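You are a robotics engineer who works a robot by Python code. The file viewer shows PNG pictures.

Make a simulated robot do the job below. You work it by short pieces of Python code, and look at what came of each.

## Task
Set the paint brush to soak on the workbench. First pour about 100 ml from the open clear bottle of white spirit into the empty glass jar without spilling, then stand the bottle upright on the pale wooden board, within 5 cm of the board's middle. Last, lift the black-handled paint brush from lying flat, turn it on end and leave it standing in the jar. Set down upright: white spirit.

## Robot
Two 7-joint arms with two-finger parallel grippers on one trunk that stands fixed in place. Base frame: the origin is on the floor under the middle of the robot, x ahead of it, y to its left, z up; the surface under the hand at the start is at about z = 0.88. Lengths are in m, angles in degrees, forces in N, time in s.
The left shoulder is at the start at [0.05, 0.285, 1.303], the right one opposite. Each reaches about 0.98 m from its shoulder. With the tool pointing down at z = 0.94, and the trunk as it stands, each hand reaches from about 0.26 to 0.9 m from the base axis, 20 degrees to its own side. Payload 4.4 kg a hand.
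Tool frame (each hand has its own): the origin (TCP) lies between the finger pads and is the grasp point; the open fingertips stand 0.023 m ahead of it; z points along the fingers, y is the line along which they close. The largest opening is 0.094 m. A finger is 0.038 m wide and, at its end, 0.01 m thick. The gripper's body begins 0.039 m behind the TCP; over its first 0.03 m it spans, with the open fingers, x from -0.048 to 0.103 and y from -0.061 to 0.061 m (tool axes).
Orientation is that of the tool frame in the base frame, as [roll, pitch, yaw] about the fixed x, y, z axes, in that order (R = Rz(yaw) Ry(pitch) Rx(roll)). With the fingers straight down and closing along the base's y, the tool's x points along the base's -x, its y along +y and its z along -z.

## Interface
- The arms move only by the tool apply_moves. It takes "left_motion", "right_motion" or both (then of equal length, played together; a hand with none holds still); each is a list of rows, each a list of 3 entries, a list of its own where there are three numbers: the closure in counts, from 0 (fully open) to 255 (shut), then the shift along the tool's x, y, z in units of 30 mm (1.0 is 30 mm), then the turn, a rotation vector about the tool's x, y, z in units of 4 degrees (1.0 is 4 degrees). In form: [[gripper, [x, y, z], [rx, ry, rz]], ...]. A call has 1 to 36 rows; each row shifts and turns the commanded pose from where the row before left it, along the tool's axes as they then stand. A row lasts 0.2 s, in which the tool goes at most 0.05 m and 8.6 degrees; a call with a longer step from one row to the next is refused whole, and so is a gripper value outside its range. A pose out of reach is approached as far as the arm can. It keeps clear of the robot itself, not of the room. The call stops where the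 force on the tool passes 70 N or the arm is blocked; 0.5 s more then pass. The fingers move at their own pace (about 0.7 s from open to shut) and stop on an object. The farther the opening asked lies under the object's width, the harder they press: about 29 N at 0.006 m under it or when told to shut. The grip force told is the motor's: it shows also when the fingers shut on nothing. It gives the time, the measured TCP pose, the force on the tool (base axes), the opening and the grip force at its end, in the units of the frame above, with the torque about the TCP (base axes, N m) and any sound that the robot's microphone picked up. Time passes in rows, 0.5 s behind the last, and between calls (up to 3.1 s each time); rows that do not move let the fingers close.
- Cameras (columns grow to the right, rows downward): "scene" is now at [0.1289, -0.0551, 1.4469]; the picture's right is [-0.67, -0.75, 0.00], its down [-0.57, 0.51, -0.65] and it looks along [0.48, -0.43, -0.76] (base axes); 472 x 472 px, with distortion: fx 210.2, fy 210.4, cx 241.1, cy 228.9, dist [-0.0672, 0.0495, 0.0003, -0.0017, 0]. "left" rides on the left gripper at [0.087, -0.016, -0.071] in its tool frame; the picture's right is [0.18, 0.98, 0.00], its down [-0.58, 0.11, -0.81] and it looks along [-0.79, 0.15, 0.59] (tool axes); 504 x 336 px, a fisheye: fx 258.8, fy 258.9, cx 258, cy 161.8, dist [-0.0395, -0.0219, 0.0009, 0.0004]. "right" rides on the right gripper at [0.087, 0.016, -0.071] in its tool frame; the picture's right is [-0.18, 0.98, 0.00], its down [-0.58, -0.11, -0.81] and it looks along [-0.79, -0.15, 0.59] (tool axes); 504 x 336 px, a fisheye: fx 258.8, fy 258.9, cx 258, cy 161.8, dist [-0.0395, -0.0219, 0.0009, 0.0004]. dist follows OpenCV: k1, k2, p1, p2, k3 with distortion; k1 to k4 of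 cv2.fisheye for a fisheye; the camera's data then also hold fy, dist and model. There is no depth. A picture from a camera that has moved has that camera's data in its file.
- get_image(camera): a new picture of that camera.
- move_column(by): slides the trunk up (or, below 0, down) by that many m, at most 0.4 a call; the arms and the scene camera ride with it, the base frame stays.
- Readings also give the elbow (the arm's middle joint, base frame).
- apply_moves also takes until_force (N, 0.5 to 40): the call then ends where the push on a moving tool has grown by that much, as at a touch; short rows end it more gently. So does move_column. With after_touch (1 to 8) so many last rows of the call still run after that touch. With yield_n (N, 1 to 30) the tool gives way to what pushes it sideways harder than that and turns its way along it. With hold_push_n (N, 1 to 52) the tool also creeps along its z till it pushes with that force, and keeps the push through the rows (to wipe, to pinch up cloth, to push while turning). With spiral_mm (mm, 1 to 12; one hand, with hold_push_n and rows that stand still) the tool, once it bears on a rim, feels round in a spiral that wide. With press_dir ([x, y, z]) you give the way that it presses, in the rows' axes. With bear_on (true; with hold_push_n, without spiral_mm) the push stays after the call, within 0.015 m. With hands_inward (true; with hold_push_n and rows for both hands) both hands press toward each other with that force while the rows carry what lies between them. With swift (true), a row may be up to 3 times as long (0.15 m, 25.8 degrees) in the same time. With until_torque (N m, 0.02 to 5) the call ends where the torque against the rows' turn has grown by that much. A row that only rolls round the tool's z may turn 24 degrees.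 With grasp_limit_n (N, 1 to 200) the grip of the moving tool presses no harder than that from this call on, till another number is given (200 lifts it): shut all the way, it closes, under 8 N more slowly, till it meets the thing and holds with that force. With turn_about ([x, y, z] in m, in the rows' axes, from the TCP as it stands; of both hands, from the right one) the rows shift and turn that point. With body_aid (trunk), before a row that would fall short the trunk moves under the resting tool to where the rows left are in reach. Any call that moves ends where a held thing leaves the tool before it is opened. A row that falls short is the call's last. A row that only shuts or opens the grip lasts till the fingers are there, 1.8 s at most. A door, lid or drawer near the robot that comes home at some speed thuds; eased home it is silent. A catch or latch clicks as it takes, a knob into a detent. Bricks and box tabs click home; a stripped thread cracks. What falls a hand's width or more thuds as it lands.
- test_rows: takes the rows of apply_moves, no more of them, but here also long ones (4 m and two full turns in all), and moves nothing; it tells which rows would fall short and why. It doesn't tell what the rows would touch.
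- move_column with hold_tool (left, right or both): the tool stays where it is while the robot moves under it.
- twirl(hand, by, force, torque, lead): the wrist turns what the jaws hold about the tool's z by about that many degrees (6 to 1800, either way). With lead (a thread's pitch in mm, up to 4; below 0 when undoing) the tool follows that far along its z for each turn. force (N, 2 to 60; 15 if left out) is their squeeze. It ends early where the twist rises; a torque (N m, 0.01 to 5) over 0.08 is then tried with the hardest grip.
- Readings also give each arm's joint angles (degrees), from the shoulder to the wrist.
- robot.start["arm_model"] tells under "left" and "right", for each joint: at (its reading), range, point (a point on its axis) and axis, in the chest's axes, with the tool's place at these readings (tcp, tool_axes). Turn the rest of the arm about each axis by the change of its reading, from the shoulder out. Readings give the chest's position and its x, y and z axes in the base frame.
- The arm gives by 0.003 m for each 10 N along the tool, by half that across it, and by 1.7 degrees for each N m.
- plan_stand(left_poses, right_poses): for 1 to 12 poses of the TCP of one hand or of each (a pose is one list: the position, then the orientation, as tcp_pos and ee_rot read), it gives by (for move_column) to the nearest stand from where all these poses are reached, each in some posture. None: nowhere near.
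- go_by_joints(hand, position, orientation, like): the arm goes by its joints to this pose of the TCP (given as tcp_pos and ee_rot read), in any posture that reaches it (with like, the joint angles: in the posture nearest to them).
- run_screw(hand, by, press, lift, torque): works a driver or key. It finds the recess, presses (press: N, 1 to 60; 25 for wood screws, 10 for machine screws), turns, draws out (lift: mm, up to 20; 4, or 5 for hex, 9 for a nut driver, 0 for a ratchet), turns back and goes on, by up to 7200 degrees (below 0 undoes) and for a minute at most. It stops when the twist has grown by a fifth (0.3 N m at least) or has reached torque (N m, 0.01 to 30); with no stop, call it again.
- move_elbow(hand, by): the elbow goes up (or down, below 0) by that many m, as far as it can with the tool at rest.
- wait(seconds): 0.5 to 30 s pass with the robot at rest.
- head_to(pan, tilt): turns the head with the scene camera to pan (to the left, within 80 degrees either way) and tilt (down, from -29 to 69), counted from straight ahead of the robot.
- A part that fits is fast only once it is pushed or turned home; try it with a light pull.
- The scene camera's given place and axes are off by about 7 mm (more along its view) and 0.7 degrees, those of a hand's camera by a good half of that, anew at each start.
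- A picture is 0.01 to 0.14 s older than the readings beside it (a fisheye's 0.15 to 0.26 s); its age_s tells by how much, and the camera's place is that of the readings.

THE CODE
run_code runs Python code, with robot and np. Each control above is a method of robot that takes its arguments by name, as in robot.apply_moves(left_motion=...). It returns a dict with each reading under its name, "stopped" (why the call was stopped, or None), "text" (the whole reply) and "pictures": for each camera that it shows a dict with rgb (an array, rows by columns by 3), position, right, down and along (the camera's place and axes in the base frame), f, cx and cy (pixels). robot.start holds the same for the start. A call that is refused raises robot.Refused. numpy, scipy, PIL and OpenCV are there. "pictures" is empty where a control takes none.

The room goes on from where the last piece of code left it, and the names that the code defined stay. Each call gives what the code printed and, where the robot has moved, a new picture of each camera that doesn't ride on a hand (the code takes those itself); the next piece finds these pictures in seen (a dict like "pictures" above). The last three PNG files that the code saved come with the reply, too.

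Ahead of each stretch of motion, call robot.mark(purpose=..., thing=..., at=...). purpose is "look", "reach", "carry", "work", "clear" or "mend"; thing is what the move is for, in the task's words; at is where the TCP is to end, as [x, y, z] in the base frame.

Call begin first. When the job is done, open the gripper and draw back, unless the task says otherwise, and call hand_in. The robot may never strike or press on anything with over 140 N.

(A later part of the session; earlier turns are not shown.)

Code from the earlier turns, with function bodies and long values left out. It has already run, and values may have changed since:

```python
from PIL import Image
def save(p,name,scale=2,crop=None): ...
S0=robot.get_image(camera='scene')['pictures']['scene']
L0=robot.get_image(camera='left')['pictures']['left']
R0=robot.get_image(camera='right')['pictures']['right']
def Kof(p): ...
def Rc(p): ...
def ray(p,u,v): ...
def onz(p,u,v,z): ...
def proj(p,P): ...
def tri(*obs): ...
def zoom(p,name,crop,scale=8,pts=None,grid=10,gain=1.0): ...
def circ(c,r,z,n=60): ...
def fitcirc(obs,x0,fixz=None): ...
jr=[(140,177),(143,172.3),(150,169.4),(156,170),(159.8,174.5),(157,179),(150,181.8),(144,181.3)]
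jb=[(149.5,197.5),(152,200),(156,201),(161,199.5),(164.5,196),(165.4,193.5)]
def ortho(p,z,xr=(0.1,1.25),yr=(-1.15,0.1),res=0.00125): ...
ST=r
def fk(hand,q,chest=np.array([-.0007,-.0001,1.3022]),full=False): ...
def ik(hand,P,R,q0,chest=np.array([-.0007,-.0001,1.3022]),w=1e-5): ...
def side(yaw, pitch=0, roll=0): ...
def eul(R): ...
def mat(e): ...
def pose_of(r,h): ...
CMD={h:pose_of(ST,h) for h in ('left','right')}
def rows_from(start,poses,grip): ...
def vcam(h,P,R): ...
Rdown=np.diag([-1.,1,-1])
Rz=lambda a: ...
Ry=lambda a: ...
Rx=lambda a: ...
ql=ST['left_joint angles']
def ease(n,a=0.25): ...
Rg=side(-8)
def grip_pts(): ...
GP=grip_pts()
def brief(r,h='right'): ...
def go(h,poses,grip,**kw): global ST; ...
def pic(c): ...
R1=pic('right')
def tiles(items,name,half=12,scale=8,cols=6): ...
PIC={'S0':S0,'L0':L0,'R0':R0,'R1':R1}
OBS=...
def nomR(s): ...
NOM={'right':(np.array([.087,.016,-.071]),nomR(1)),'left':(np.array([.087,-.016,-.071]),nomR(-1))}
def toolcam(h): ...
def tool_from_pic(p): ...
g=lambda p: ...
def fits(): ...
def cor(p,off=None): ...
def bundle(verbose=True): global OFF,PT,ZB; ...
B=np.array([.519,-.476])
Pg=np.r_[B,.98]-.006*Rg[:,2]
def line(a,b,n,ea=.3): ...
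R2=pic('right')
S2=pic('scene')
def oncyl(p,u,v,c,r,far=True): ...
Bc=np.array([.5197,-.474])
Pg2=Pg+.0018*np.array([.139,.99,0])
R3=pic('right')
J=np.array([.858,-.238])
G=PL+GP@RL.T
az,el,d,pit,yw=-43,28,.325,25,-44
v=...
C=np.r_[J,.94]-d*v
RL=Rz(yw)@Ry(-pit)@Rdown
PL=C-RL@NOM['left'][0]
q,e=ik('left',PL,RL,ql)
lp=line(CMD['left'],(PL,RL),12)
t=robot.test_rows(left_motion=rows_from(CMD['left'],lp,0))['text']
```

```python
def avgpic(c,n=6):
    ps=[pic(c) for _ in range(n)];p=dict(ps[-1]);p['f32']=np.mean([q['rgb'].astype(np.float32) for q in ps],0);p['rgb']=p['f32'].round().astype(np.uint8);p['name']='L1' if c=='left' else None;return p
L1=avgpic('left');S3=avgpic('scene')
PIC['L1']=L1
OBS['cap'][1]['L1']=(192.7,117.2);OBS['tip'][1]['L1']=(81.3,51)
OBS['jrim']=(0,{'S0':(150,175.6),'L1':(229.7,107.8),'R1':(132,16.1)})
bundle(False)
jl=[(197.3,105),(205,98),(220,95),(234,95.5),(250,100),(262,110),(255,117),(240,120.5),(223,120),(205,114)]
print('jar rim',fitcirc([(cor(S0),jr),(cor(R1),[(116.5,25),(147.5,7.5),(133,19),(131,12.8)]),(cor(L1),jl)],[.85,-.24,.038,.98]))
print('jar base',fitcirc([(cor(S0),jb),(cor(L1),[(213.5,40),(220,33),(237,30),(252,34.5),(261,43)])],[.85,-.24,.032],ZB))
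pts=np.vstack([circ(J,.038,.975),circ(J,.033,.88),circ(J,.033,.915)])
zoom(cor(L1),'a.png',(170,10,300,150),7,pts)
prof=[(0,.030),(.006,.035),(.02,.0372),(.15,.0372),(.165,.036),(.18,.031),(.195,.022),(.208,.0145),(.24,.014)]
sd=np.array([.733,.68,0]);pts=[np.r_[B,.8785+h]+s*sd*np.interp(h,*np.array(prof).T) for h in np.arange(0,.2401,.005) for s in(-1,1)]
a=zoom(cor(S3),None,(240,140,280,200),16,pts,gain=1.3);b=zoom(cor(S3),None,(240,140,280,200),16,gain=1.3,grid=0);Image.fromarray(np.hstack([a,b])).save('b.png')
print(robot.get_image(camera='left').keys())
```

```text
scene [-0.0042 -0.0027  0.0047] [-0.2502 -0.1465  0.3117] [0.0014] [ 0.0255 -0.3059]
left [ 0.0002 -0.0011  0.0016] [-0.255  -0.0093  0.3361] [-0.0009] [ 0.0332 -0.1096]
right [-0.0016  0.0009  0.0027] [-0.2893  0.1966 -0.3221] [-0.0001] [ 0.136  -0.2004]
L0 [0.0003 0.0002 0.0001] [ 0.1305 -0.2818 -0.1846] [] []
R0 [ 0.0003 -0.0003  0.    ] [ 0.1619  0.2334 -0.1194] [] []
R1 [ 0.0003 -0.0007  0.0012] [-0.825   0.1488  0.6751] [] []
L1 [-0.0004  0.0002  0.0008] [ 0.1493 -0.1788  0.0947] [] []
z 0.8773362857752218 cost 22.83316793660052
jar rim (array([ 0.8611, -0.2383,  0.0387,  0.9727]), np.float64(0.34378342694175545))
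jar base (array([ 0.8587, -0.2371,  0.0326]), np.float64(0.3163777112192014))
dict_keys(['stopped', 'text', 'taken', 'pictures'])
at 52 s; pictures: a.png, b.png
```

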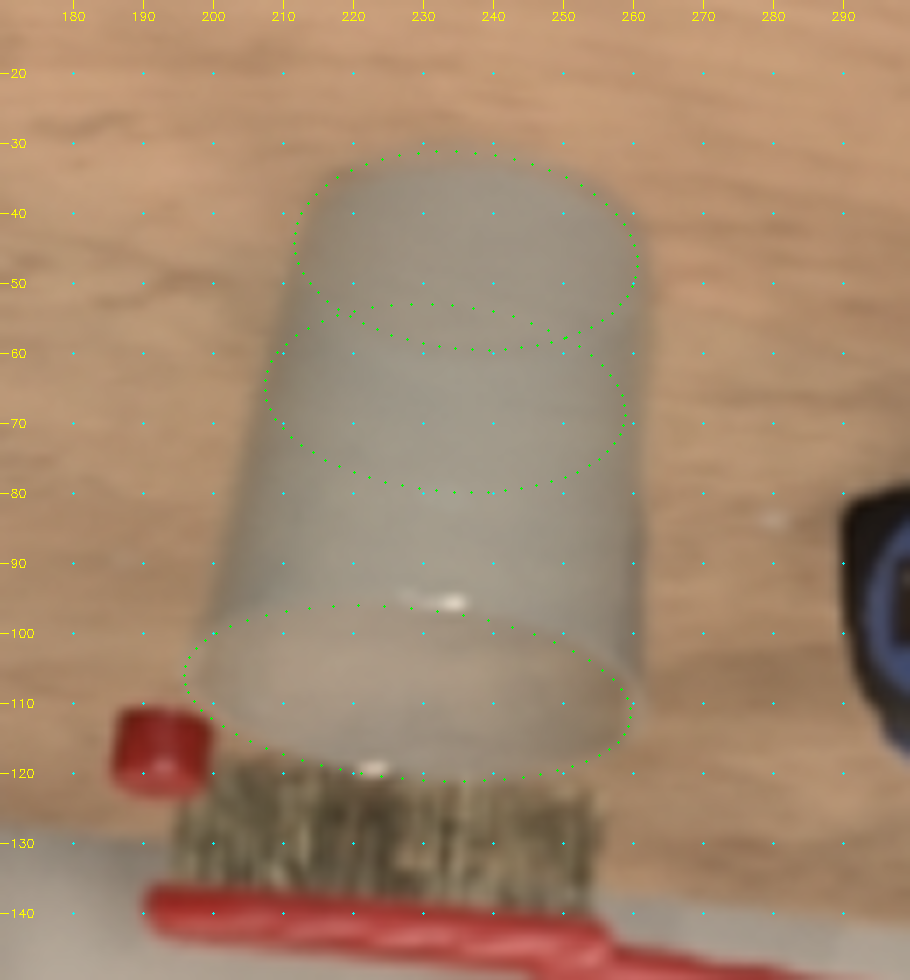

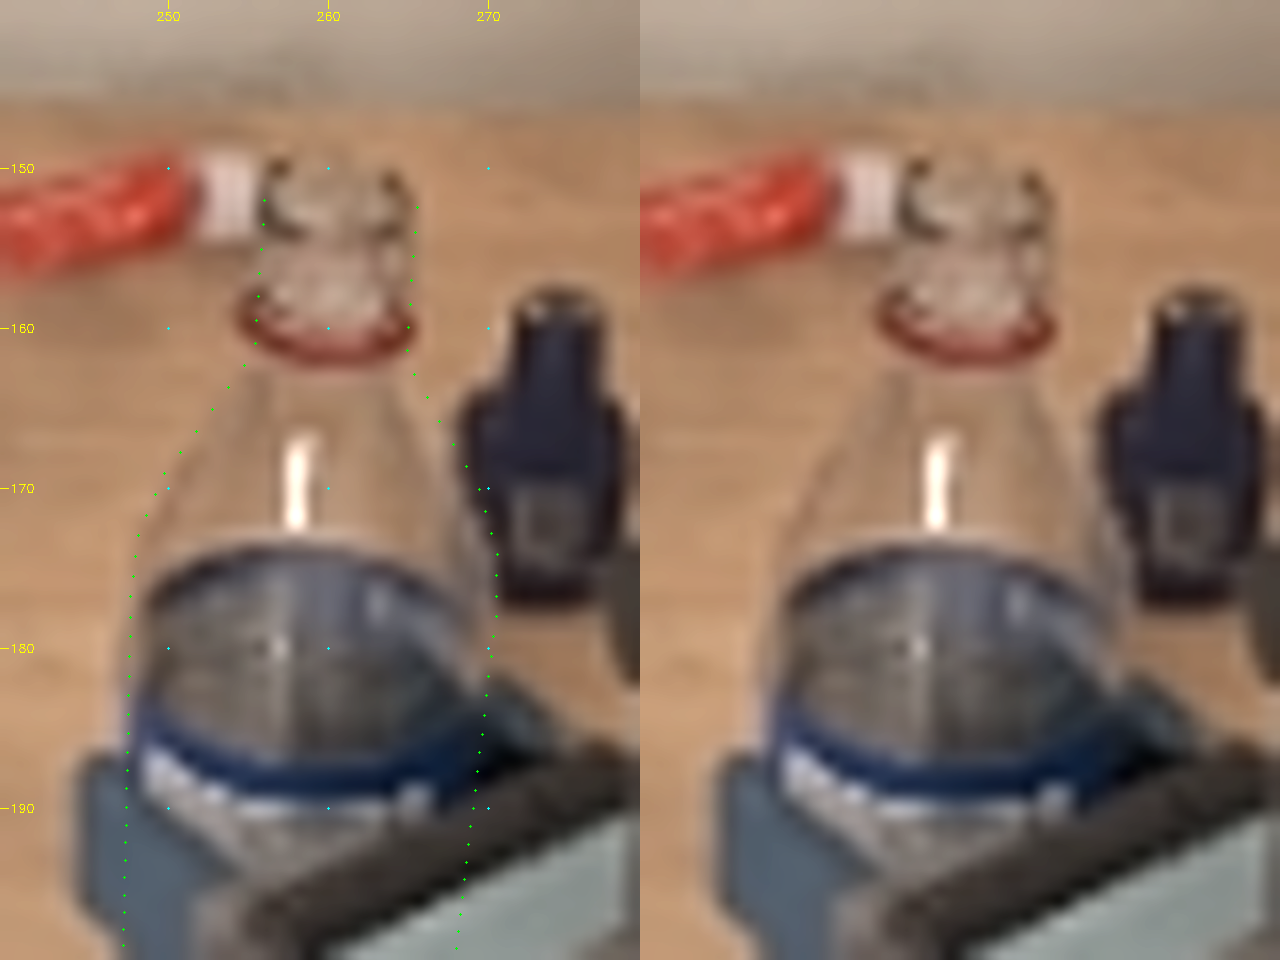

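```python
J=np.array([.860,-.238]);ZR=.973
prof=np.array([(0,.029),(.006,.034),(.02,.0365),(.15,.0365),(.162,.035),(.178,.029),(.193,.020),(.207,.013),(.24,.012)])
hs=np.arange(.001,.24,.001);rs=np.interp(hs,*prof.T)
def held(t,head=0):
    t=np.radians(t);zl=.24*np.cos(t)-.012*np.sin(t)+head
    d=np.clip((zl-hs*np.cos(t))/np.sin(t)/rs,-1,1);return (rs**2*(np.pi/2+np.arcsin(d)+d*np.sqrt(1-d*d))).sum()*.001*1e6
print('V0',(np.pi*rs[hs<.0635]**2).sum()*1e3,{t:round(held(t)) for t in (70,80,84,86,88,90,91,92,93,94,95)})
LIP=np.array([.138,-.0135,.006])
def pourpose(t,z,dy=-.012,dx=0):
    R=side(0,0,-t);return np.array([J[0]+dx,J[1]+dy,z])-R@LIP,R
BP=np.array([[h-.102,r*np.cos(a),.006+r*np.sin(a)] for h,r in zip(hs[::4],rs[::4]+.002) for a in np.linspace(0,2*np.pi,24,endpoint=False)])
rim=circ(J,.0385,ZR,72)
def clear(p,R):
    X=p+BP@R.T;return X[:,2].min()-.878,np.linalg.norm(X[:,None]-rim[None],axis=2).min()
Pe,Re=pourpose(65,1.05);Ps=CMD['right'][0]
def bez(ps,s):
    ps=[np.array(p,float) for p in ps]
    while len(ps)>1:ps=[a*(1-s)+b*s for a,b in zip(ps,ps[1:])]
    return ps[0]
sm=lambda x:(lambda y:y*y*(3-2*y))(np.clip(x,0,1))
carry=[(bez([Ps,Ps+[0,0,.10],Pe+[-.08,-.03,.06],Pe],s),side(-8*(1-sm((s-.1)/.6)),0,-65*sm((s-.35)/.65))) for s in ease(28,.2)]
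print(np.round([clear(*c) for c in carry],3).T)
full=carry+[pourpose(80,1.005),pourpose(90,.995),pourpose(100,.995)]
t=robot.test_rows(right_motion=rows_from(CMD['right'],full,255))['text'];print(t,[np.round(clear(*c),3) for c in full[-3:]])
if t.startswith('every'):
    robot.mark(purpose='carry',thing='bottle of white spirit',at=Pe.tolist())
    go('right',carry,255)
    r=robot.wait(seconds=20);W0=r['right_mean force'];brief(r);ST=r
    L2=avgpic('left',3);S4=avgpic('scene',3);R4=avgpic('right',2)
    P,R=pose_of(ST,'right');a=np.linspace(0,2*np.pi,24);mouth=np.array([[.138+0*x,.0145*np.cos(x),.006+.0145*np.sin(x)] for x in a])
    pts=np.vstack([P+mouth@R.T,rim])
    zoom(cor(L2),'a.png',(140,20,290,220),5,pts);zoom(cor(S4),'b.png',(125,135,225,215),10,pts);save(R4,'c.png',2)
```

```text
V0 254.16210437510688 {70: 714, 80: 550, 84: 420, 86: 351, 88: 282, 90: 215, 91: 183, 92: 153, 93: 124, 94: 97, 95: 73}
[[0.003 0.008 0.015 0.024 0.033 0.042 0.049 0.055 0.061 0.065 0.068 0.07  0.07  0.069 0.068 0.067 0.066 0.066 0.066 0.066 0.067 0.067 0.066 0.064 0.06  0.057
  0.054 0.053]
 [0.338 0.337 0.336 0.333 0.327 0.319 0.309 0.298 0.285 0.271 0.256 0.241 0.228 0.214 0.2   0.186 0.171 0.155 0.139 0.121 0.104 0.088 0.073 0.061 0.052 0.045
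  0.042 0.04 ]]
every row is in reach [array([0.064, 0.023]), array([0.092, 0.021]), array([0.107, 0.025])]
t 58.3 stop None {'tcp_pos': [0.8536, -0.3819, 1.0061], 'ee_rot': [89.9, -25.3, 90.0], 'contact_force': [-1.1, -0.4, -2.0], 'torque': [0.09, 0.0, -0.01], 'grip_width': 0.0701, 'grasp_force': 16.2, 'joint angles': [33.3, 8.4, 1.1, 64.7, -143.9, 9.3, -93.9], 'elbow': [0.2917, -0.3457, 0.9659], "joints allow a turn about the tool's z of": [170.0, -100.0]} [-0.0004, -0.0001, 1.3027] []
err [-0.0004 -0.0011  0.0022] [ 0.3    -0.0905 -0.0425]
t 78.3 stop None {'tcp_pos': [0.8533, -0.3816, 1.0056], 'ee_rot': [89.9, -24.9, 90.0], 'contact_force': [0.4, 0.2, -3.1], 'mean force': [0.02, 0.02, -2.25], 'torque': [0.07, 0.0, 0.0], 'grip_width': 0.0701, 'grasp_force': 15.7, 'joint angles': [33.2, 8.4, 1.1, 64.7, -144.2, 9.3, -94.1], 'elbow': [0.295, -0.3429, 0.9676]} [-0.0004, -0.0003, 1.3027] []
at 78 s; pictures: scene, a.png, b.png, c.png
```

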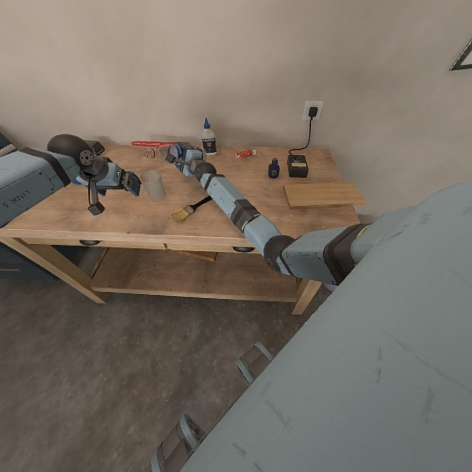

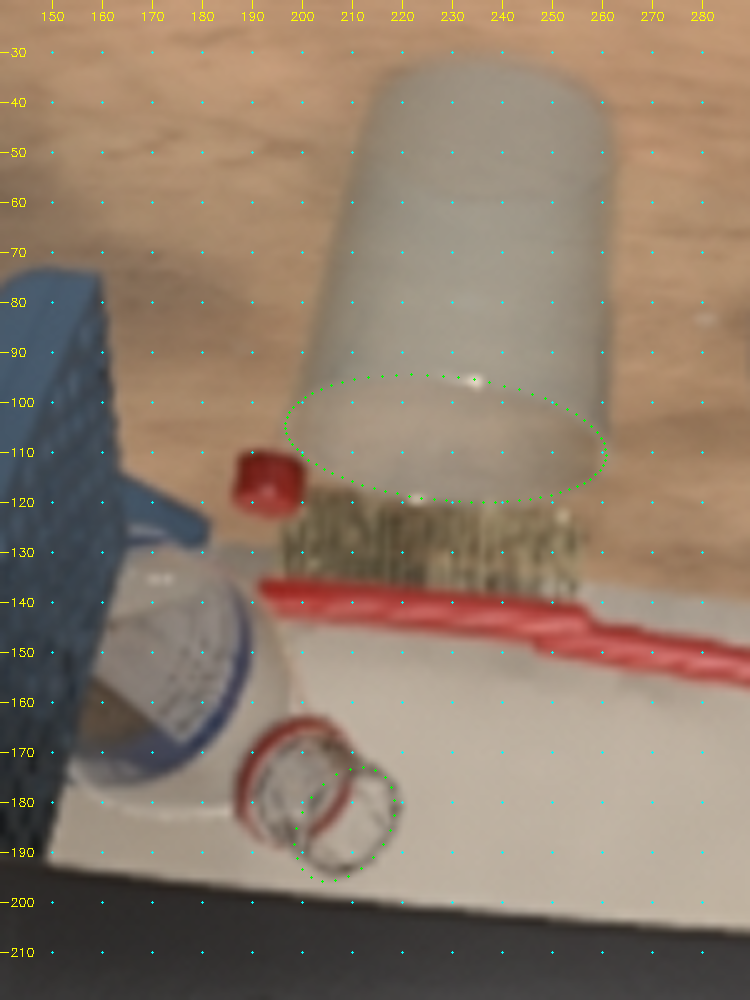

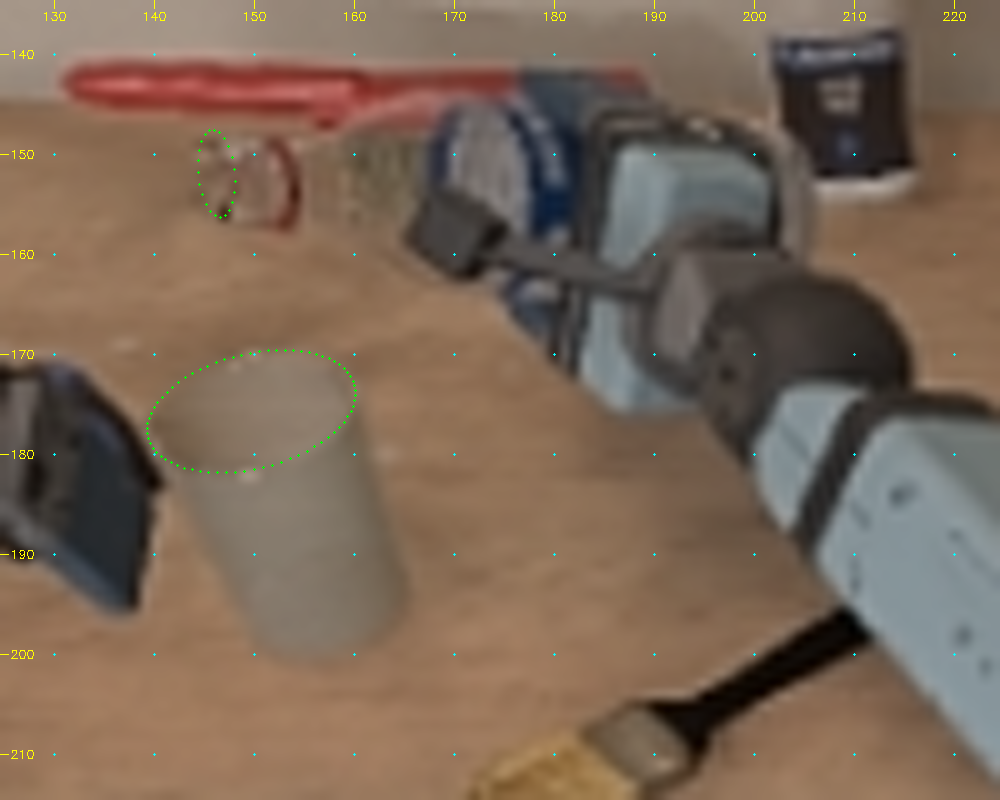

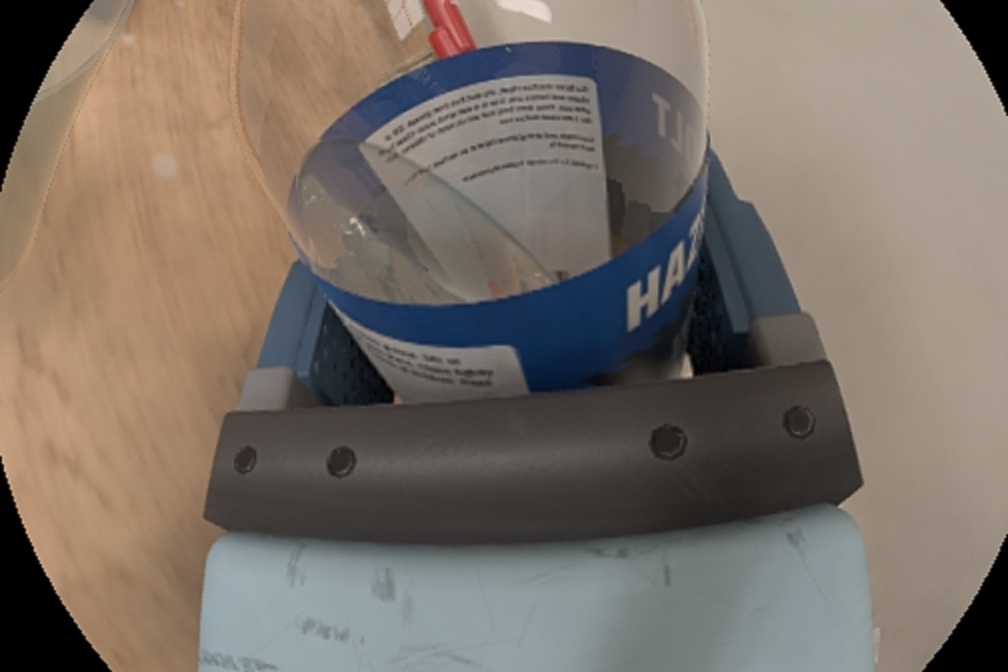

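```python
zt=lambda t:np.interp(t,[65,70,75,80,85,90,110],[1.05,1.033,1.018,1.006,.999,.995,.995])
TILT=65
def tilt_to(t,n,ea=.3,hold=0):
    global TILT
    ps=[pourpose(a,zt(a)) for a in TILT+(t-TILT)*ease(n,ea)];r=go('right',ps+[ps[-1]]*hold,255);TILT=t;return r
def look():
    global Lx,Rx_,Sx
    Lx=avgpic('left',2);Rx_=pic('right');Rx_['name']=None
    a=zoom(cor(Lx),None,(150,20,280,180),5)
    d=dict(Lx);d['rgb']=np.clip(128+4*(Lx['f32']-L2['f32']),0,255).astype(np.uint8);b=zoom(d,None,(150,20,280,180),5)
    Image.fromarray(np.hstack([a,b])).save('a.png');save(Rx_,'b.png',2)
    print('tilt',np.degrees(np.arccos(pose_of(ST,'right')[1][2,0])))
robot.mark(purpose='work',thing='pour white spirit into the glass jar',at=pourpose(92,.995)[0].tolist())
tilt_to(83,14);look()
```

```text
t 81.5 stop None {'tcp_pos': [0.8536, -0.3875, 0.9984], 'ee_rot': [90.0, -7.1, 89.8], 'contact_force': [0.8, 0.1, -3.0], 'torque': [0.02, -0.01, -0.01], 'grip_width': 0.0701, 'grasp_force': 16.3, 'joint angles': [33.3, 10.2, -1.0, 63.6, -143.9, 7.9, -109.6], 'elbow': [0.2921, -0.3576, 0.9668], "joints allow a turn about the tool's z of": [200.0, -90.0]} [-0.0004, -0.0002, 1.3027] []
err [-0.0004  0.0011  0.    ] [ 0.1    -0.0002 -0.2   ]
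tilt 82.9
at 83 s; pictures: scene, a.png, b.png
```

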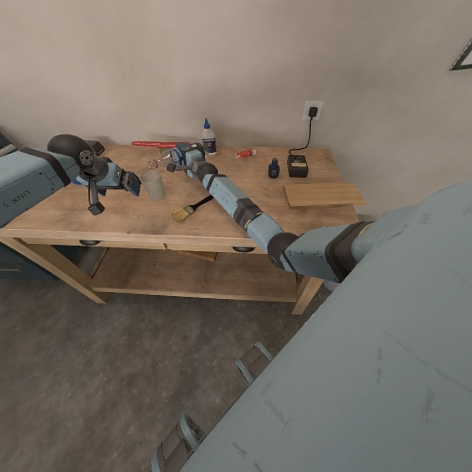

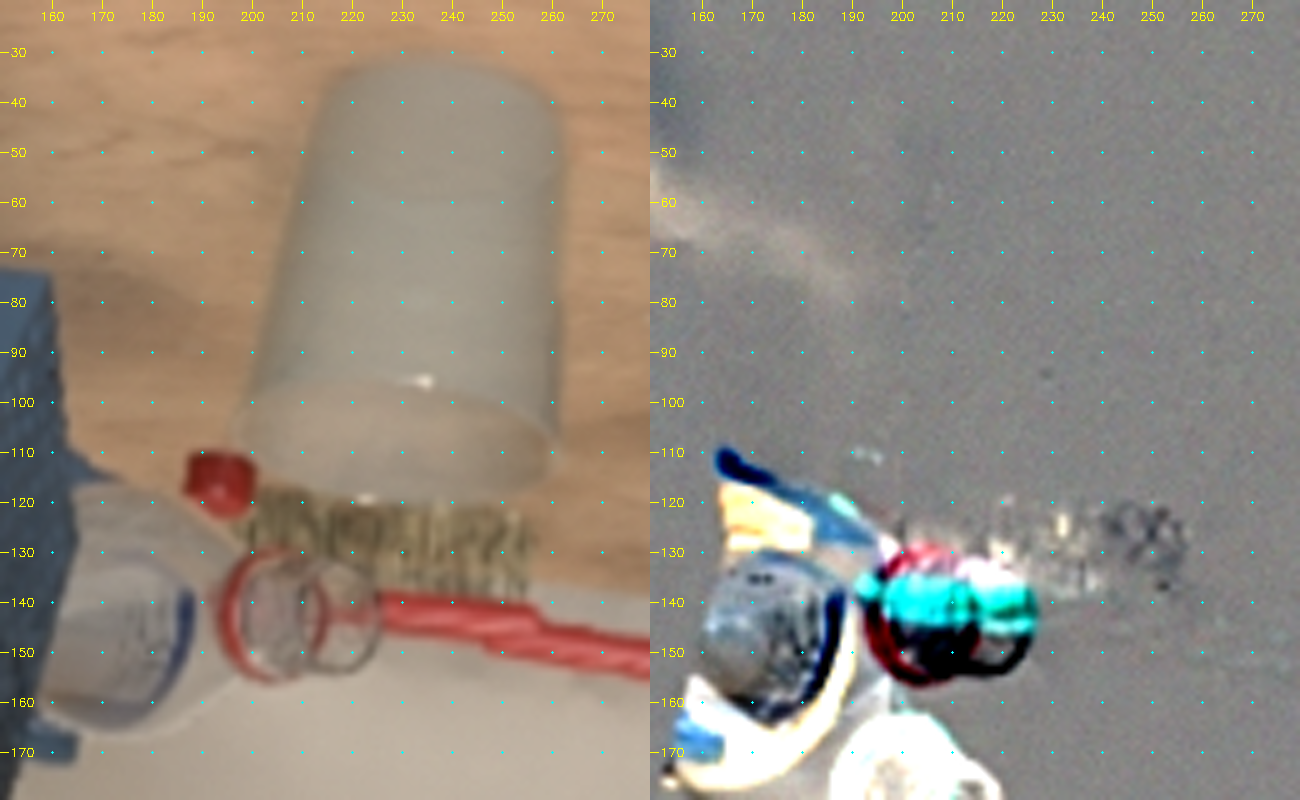

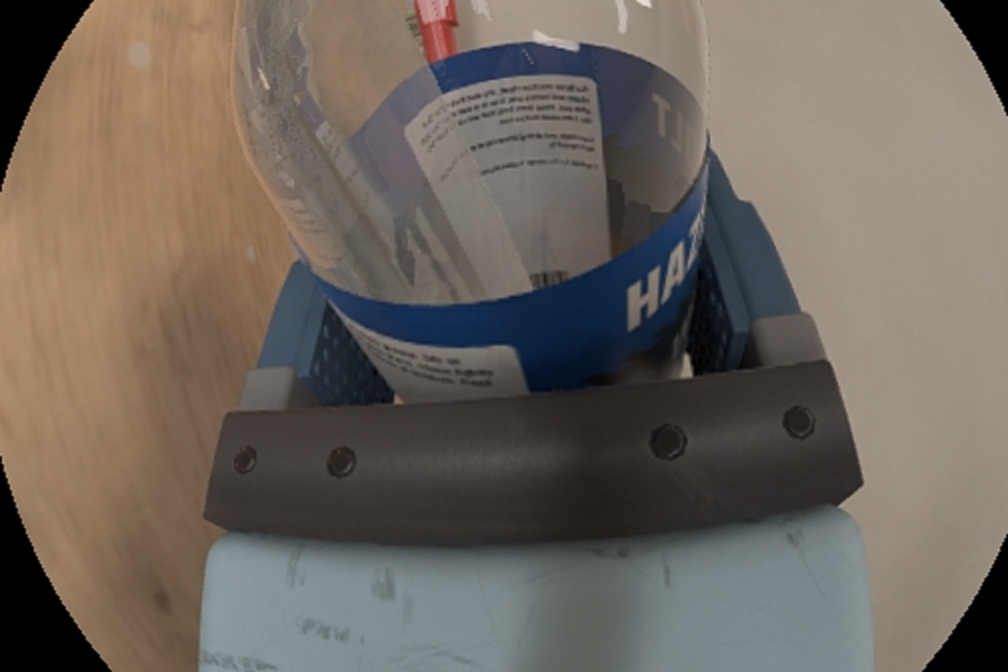

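```python
LE=avgpic('left',6);L2old=L2;L2=LE
tilt_to(89,10);look()
```

```text
t 85.2 stop None {'tcp_pos': [0.8541, -0.3883, 1.0066], 'ee_rot': [90.0, -1.2, 90.0], 'contact_force': [-0.2, -0.3, -1.8], 'torque': [0.02, 0.02, -0.01], 'grip_width': 0.0701, 'grasp_force': 16.8, 'joint angles': [33.4, 9.4, 0.5, 64.8, -144.3, 9.5, -116.6], 'elbow': [0.2917, -0.355, 0.9648], "joints allow a turn about the tool's z of": [180.0, -80.0]} [-0.0003, -0.0003, 1.3018] []
err [ 0.0001 -0.0001 -0.0003] [ 0.2 -0.  -0. ]
tilt 88.80000000000001
at 86 s; pictures: scene, a.png, b.png
```

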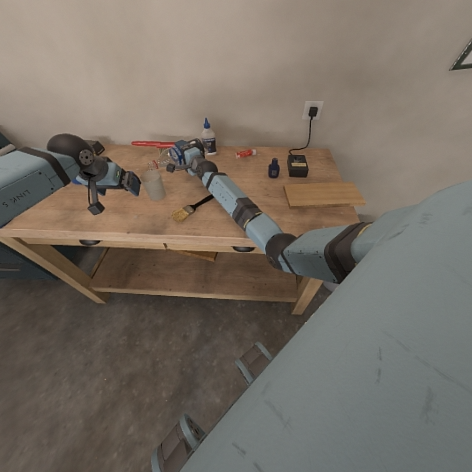

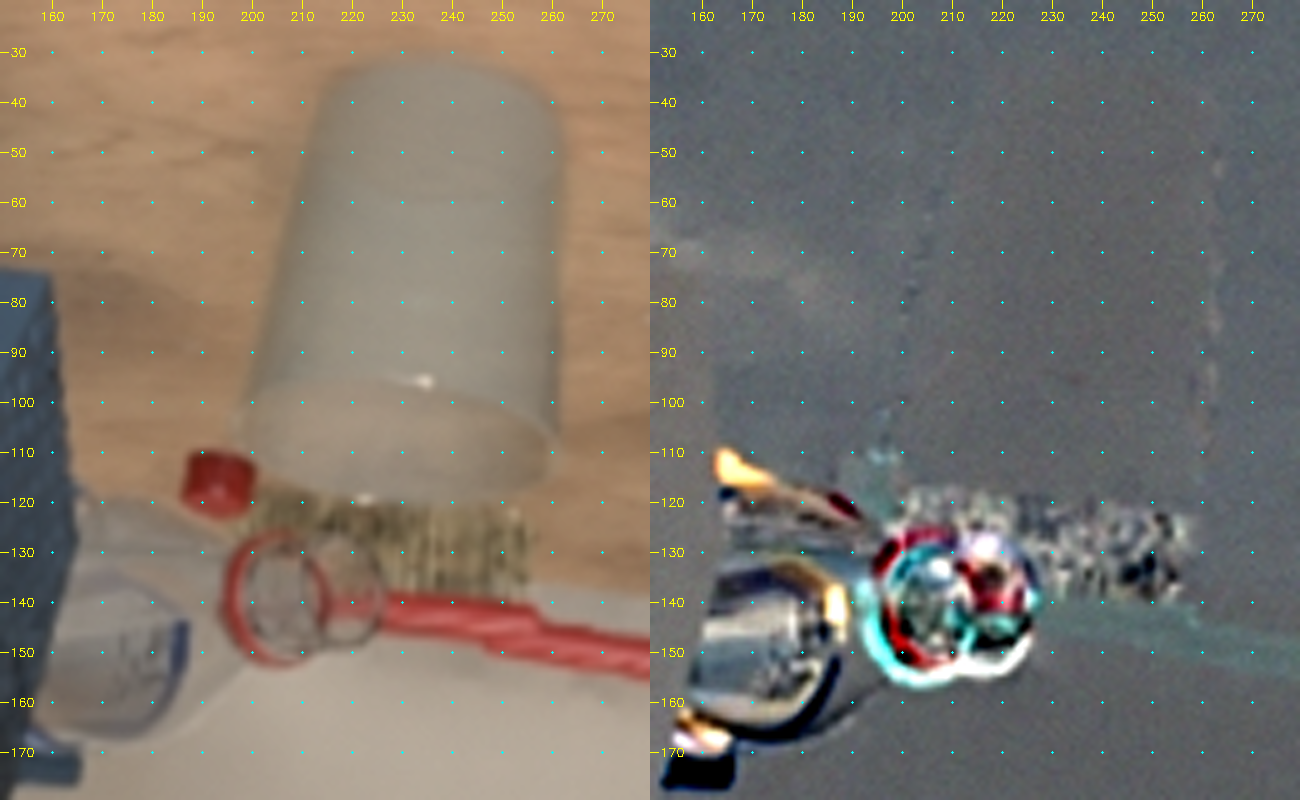

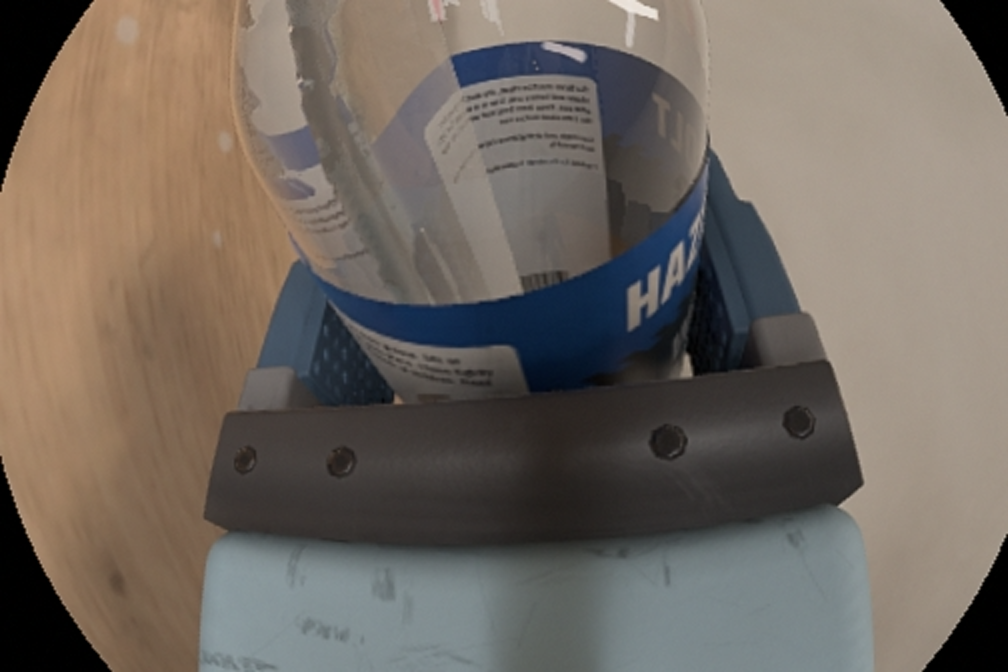

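```python
def look(n=2):
    global Lx,Rx_
    Lx=avgpic('left',n);Rx_=pic('right');Rx_['name']=None
    a=zoom(cor(Lx),None,(180,20,280,165),6)
    g=LE['f32'][10:70,270:340].mean((0,1))/Lx['f32'][10:70,270:340].mean((0,1))
    d=dict(Lx);d['rgb']=np.clip(128+6*(Lx['f32']*g-LE['f32']),0,255).astype(np.uint8);b=zoom(d,None,(180,20,280,165),6)
    Image.fromarray(np.hstack([a,b])).save('a.png');save(Rx_,'b.png',2)
    print('tilt',np.degrees(np.arccos(pose_of(ST,'right')[1][2,0])))
def weigh(s):
    global ST
    ST=robot.wait(seconds=s);w=ST['right_mean force'];print('t',ST['time_s'],w,'ml out ~',round((w[2]-W0[2])/9.81/.78*1000))
tilt_to(91,6);weigh(2);look()
```

```text
t 87.0 stop None {'tcp_pos': [0.8538, -0.3873, 1.0114], 'ee_rot': [90.0, 0.7, 89.9], 'contact_force': [0.2, 0.0, -2.3], 'torque': [0.01, 0.02, -0.01], 'grip_width': 0.0701, 'grasp_force': 16.0, 'joint angles': [33.3, 9.2, 0.9, 65.5, -145.8, 10.2, -117.3], 'elbow': [0.2949, -0.3498, 0.9683], "joints allow a turn about the tool's z of": [170.0, -80.0]} [-0.0004, -0.0002, 1.3018] []
err [-0.0002  0.0004  0.0005] [ 0.3    -0.0003 -0.1   ]
t 89.2 [0.1, 0.01, -2.07] ml out ~ 24
tilt 90.6
at 90 s; pictures: scene, a.png, b.png
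```

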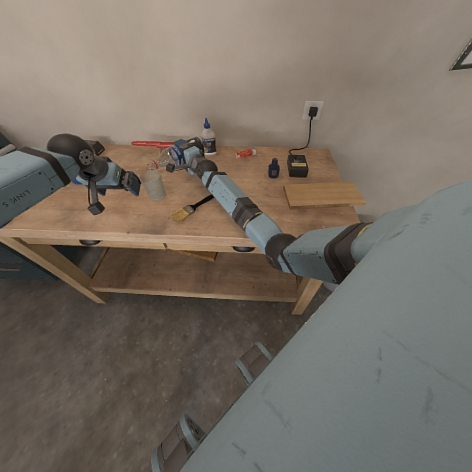

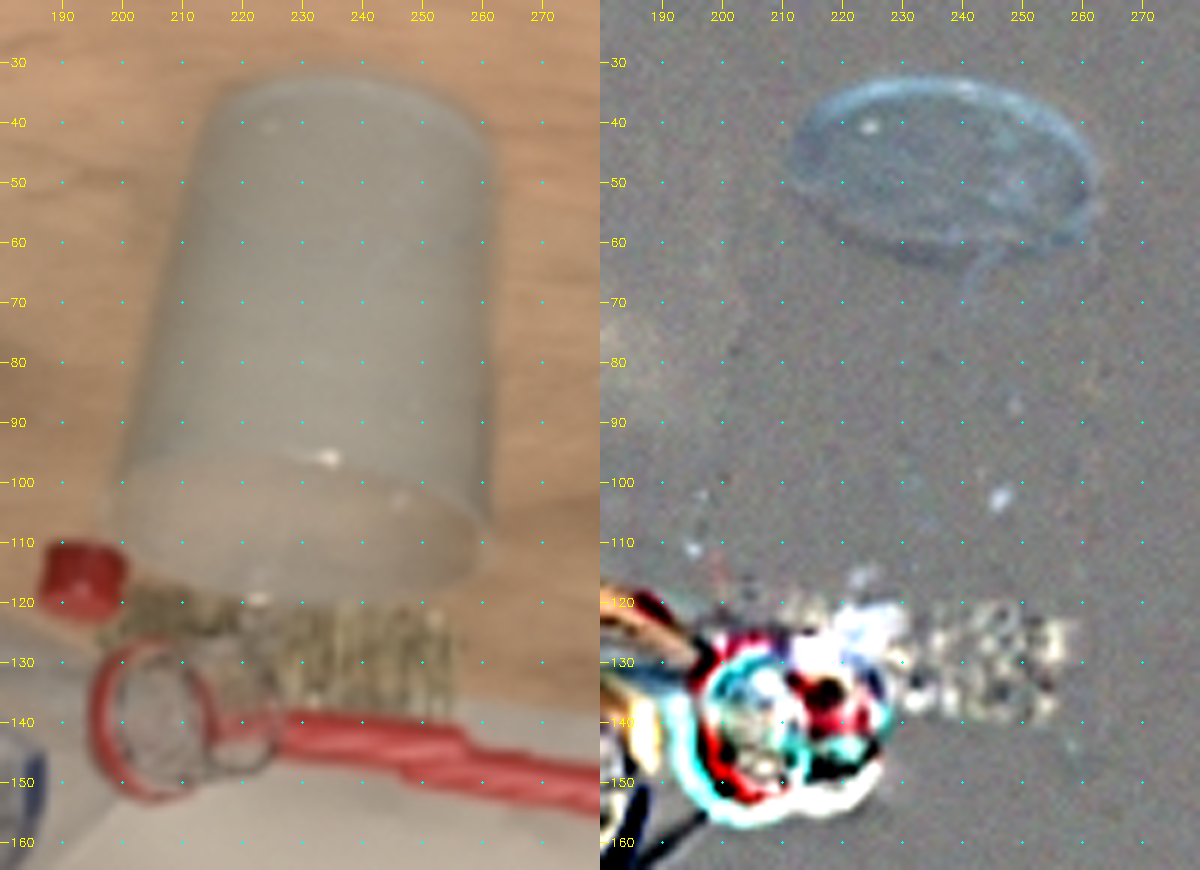

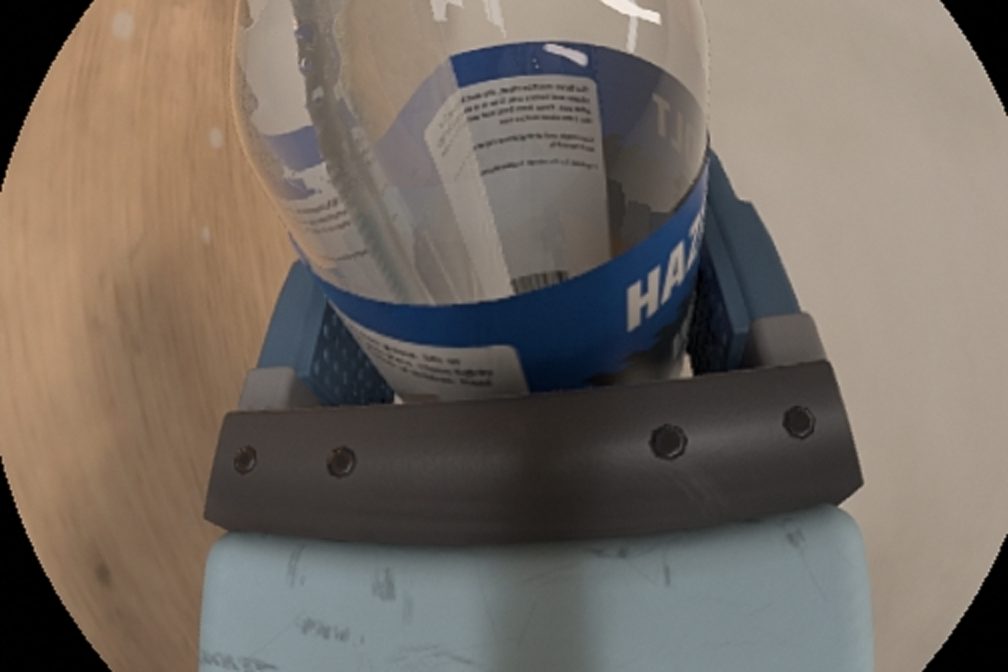

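```python
for z in np.arange(.880,.921,.004):
    uv=proj(cor(Lx),circ(J,.033+(z-.88)*.04,z));print(round(z,3),uv[:,1].min().round(1),uv[:,1].max().round(1),uv[:,0].min().round(1),uv[:,0].max().round(1))
tilt_to(92,4);weigh(3);look()
```

```text
0.88 31.8 59.9 212.2 261.0
0.884 34.0 62.2 211.7 260.9
0.888 36.3 64.5 211.1 260.9
0.892 38.6 66.8 210.5 260.8
0.896 41.0 69.1 209.9 260.7
0.9 43.4 71.5 209.3 260.7
0.904 45.8 73.9 208.7 260.6
0.908 48.3 76.3 208.1 260.5
0.912 50.9 78.8 207.5 260.4
0.916 53.4 81.3 206.9 260.4
0.92 56.1 83.8 206.3 260.3
t 94.8 stop None {'tcp_pos': [0.8533, -0.3875, 1.0128], 'ee_rot': [90.0, 2.0, 90.0], 'contact_force': [-0.4, -0.2, -3.2], 'torque': [-0.01, 0.0, -0.03], 'grip_width': 0.0701, 'grasp_force': 16.5, 'joint angles': [33.3, 9.1, 0.9, 65.8, -146.6, 10.5, -117.8], 'elbow': [0.2949, -0.3498, 0.9683], "joints allow a turn about the tool's z of": [170.0, -80.0]} [-0.0004, -0.0002, 1.3018] []
err [-0.0007 -0.0001 -0.0005] [-0. -0. -0.]
t 98.0 [-0.03, 0.06, -1.92] ml out ~ 43
tilt 92.0
at 99 s; pictures: scene, a.png, b.png
```

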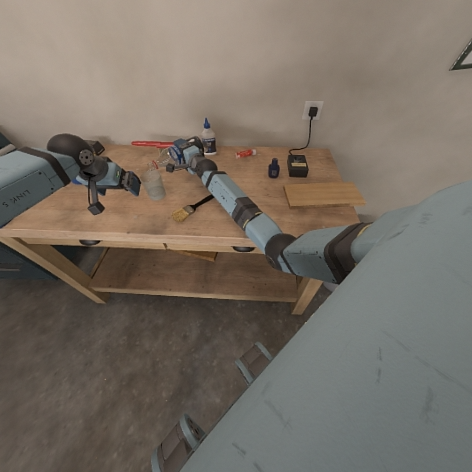

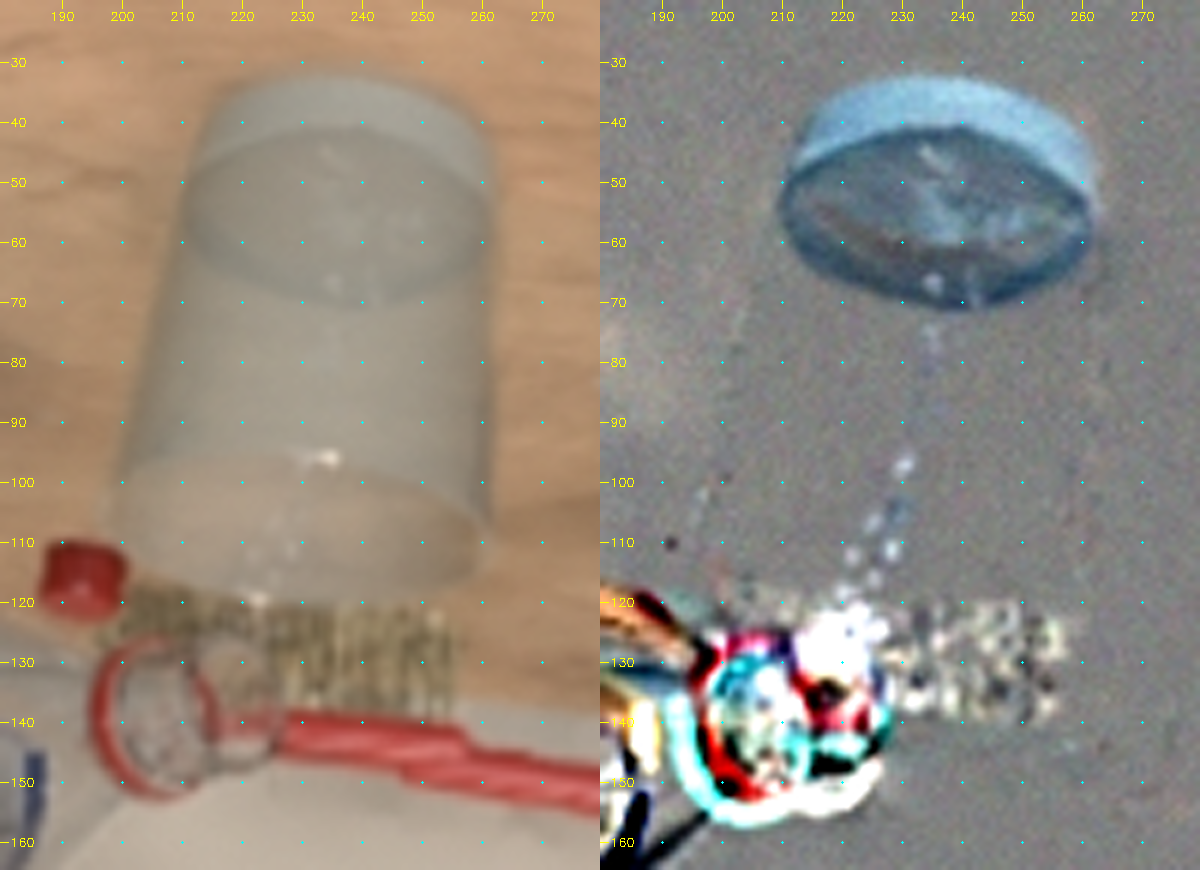

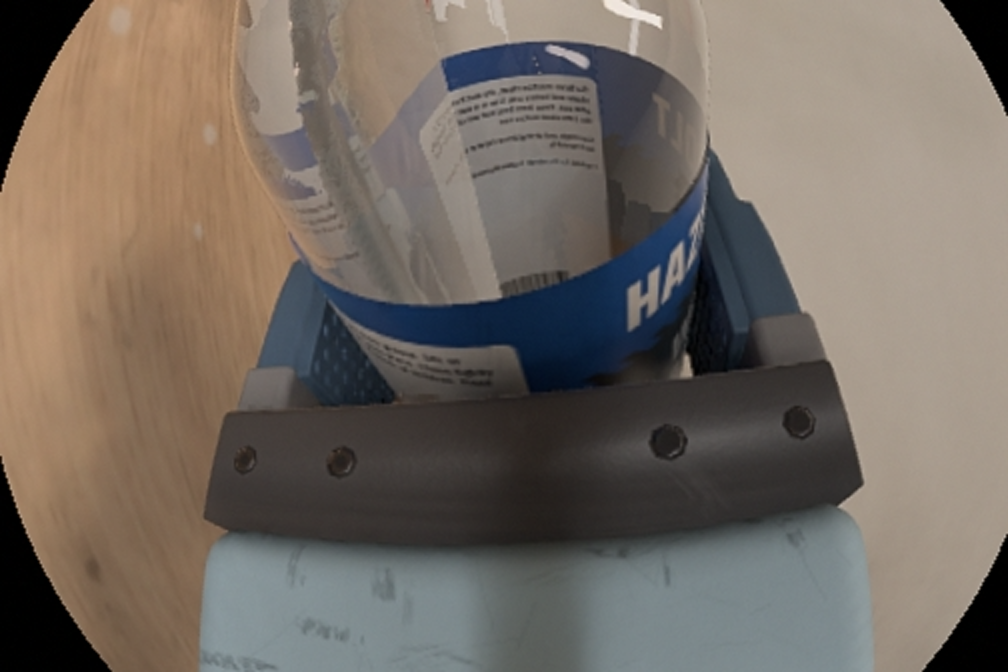

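```python
weigh(6);look()
```

```text
t 108.6 [-0.06, 0.12, -1.8] ml out ~ 59
tilt 92.0
at 110 s; pictures: scene, a.png, b.png
```

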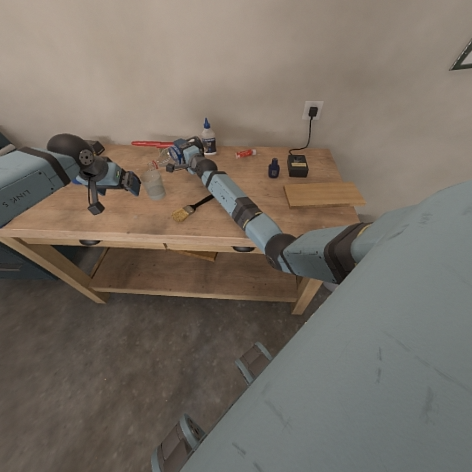

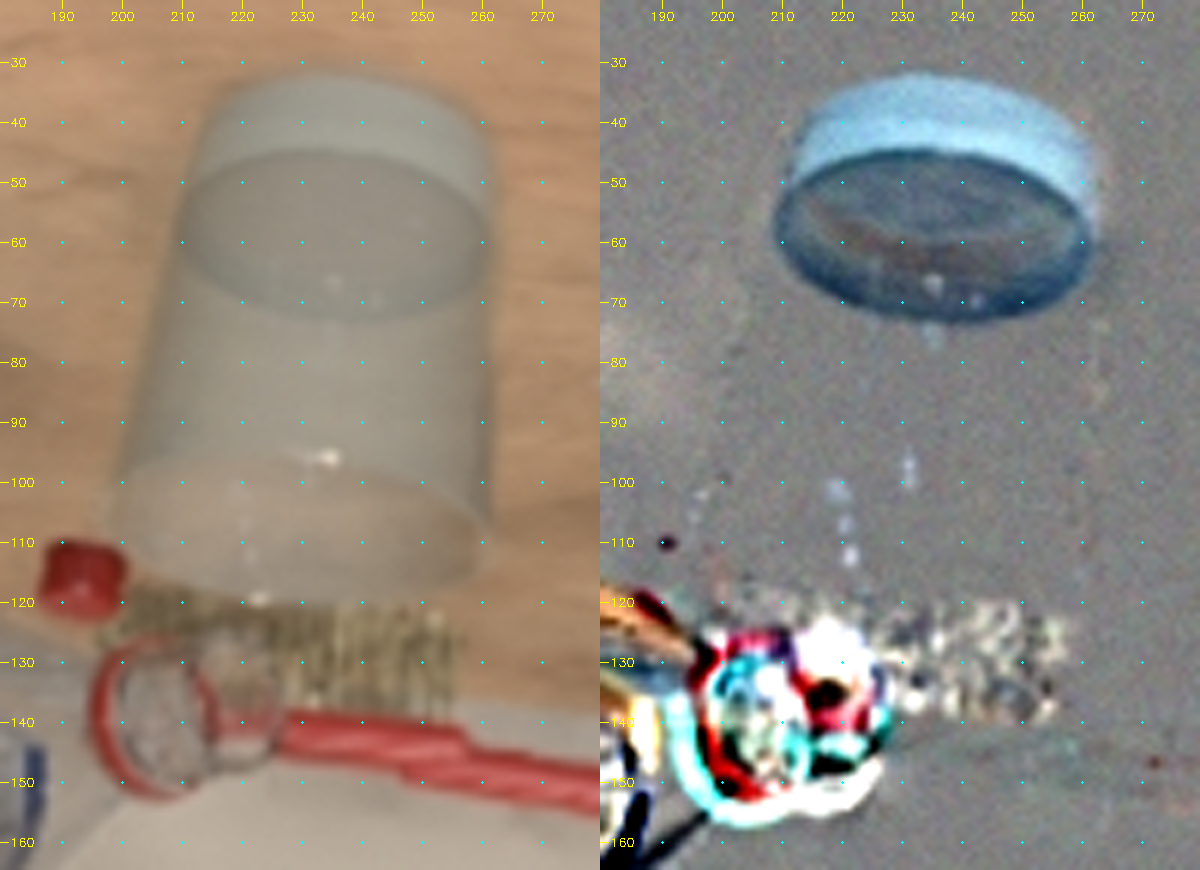

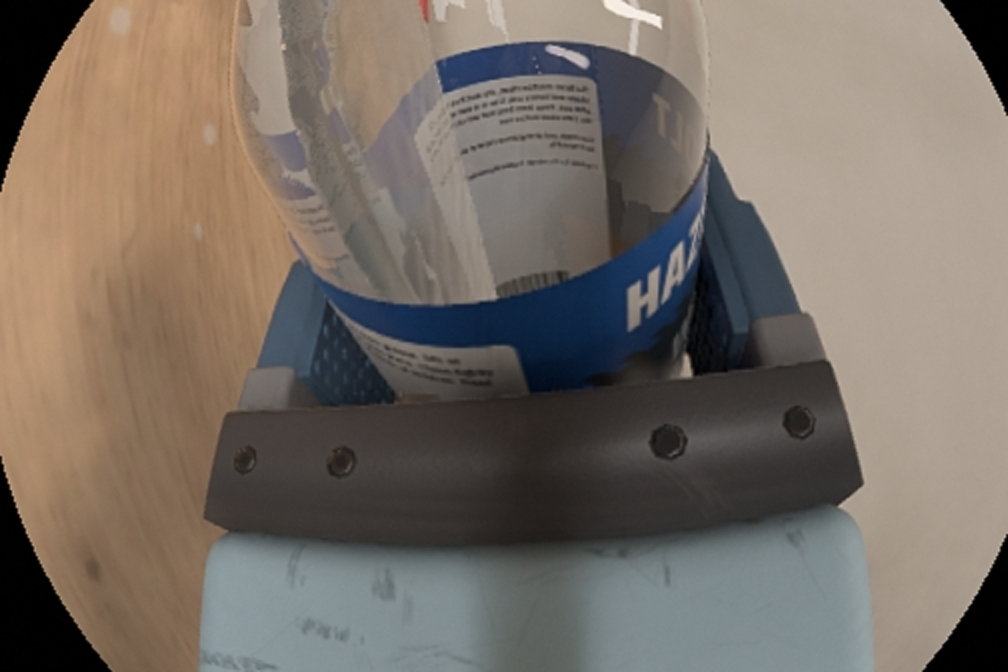

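```python
tilt_to(93,4);weigh(4);weigh(6);look()
```

```text
t 114.3 stop None {'tcp_pos': [0.8535, -0.3864, 1.0167], 'ee_rot': [90.0, 2.7, 90.0], 'contact_force': [0.6, -0.5, -1.7], 'torque': [0.05, -0.01, -0.01], 'grip_width': 0.0701, 'grasp_force': 16.1, 'joint angles': [33.5, 8.3, 2.3, 65.9, -144.6, 11.2, -122.0], 'elbow': [0.2933, -0.3469, 0.965], "joints allow a turn about the tool's z of": [160.0, -80.0]} [-0.0005, -0.0002, 1.3022] []
err [-0.0005  0.0007  0.001 ] [ 0.3 -0.  -0. ]
t 118.6 [-0.05, -0.05, -1.56] ml out ~ 90
t 124.8 [-0.02, -0.06, -1.57] ml out ~ 89
tilt 92.7
at 126 s; pictures: scene, a.png, b.png
```

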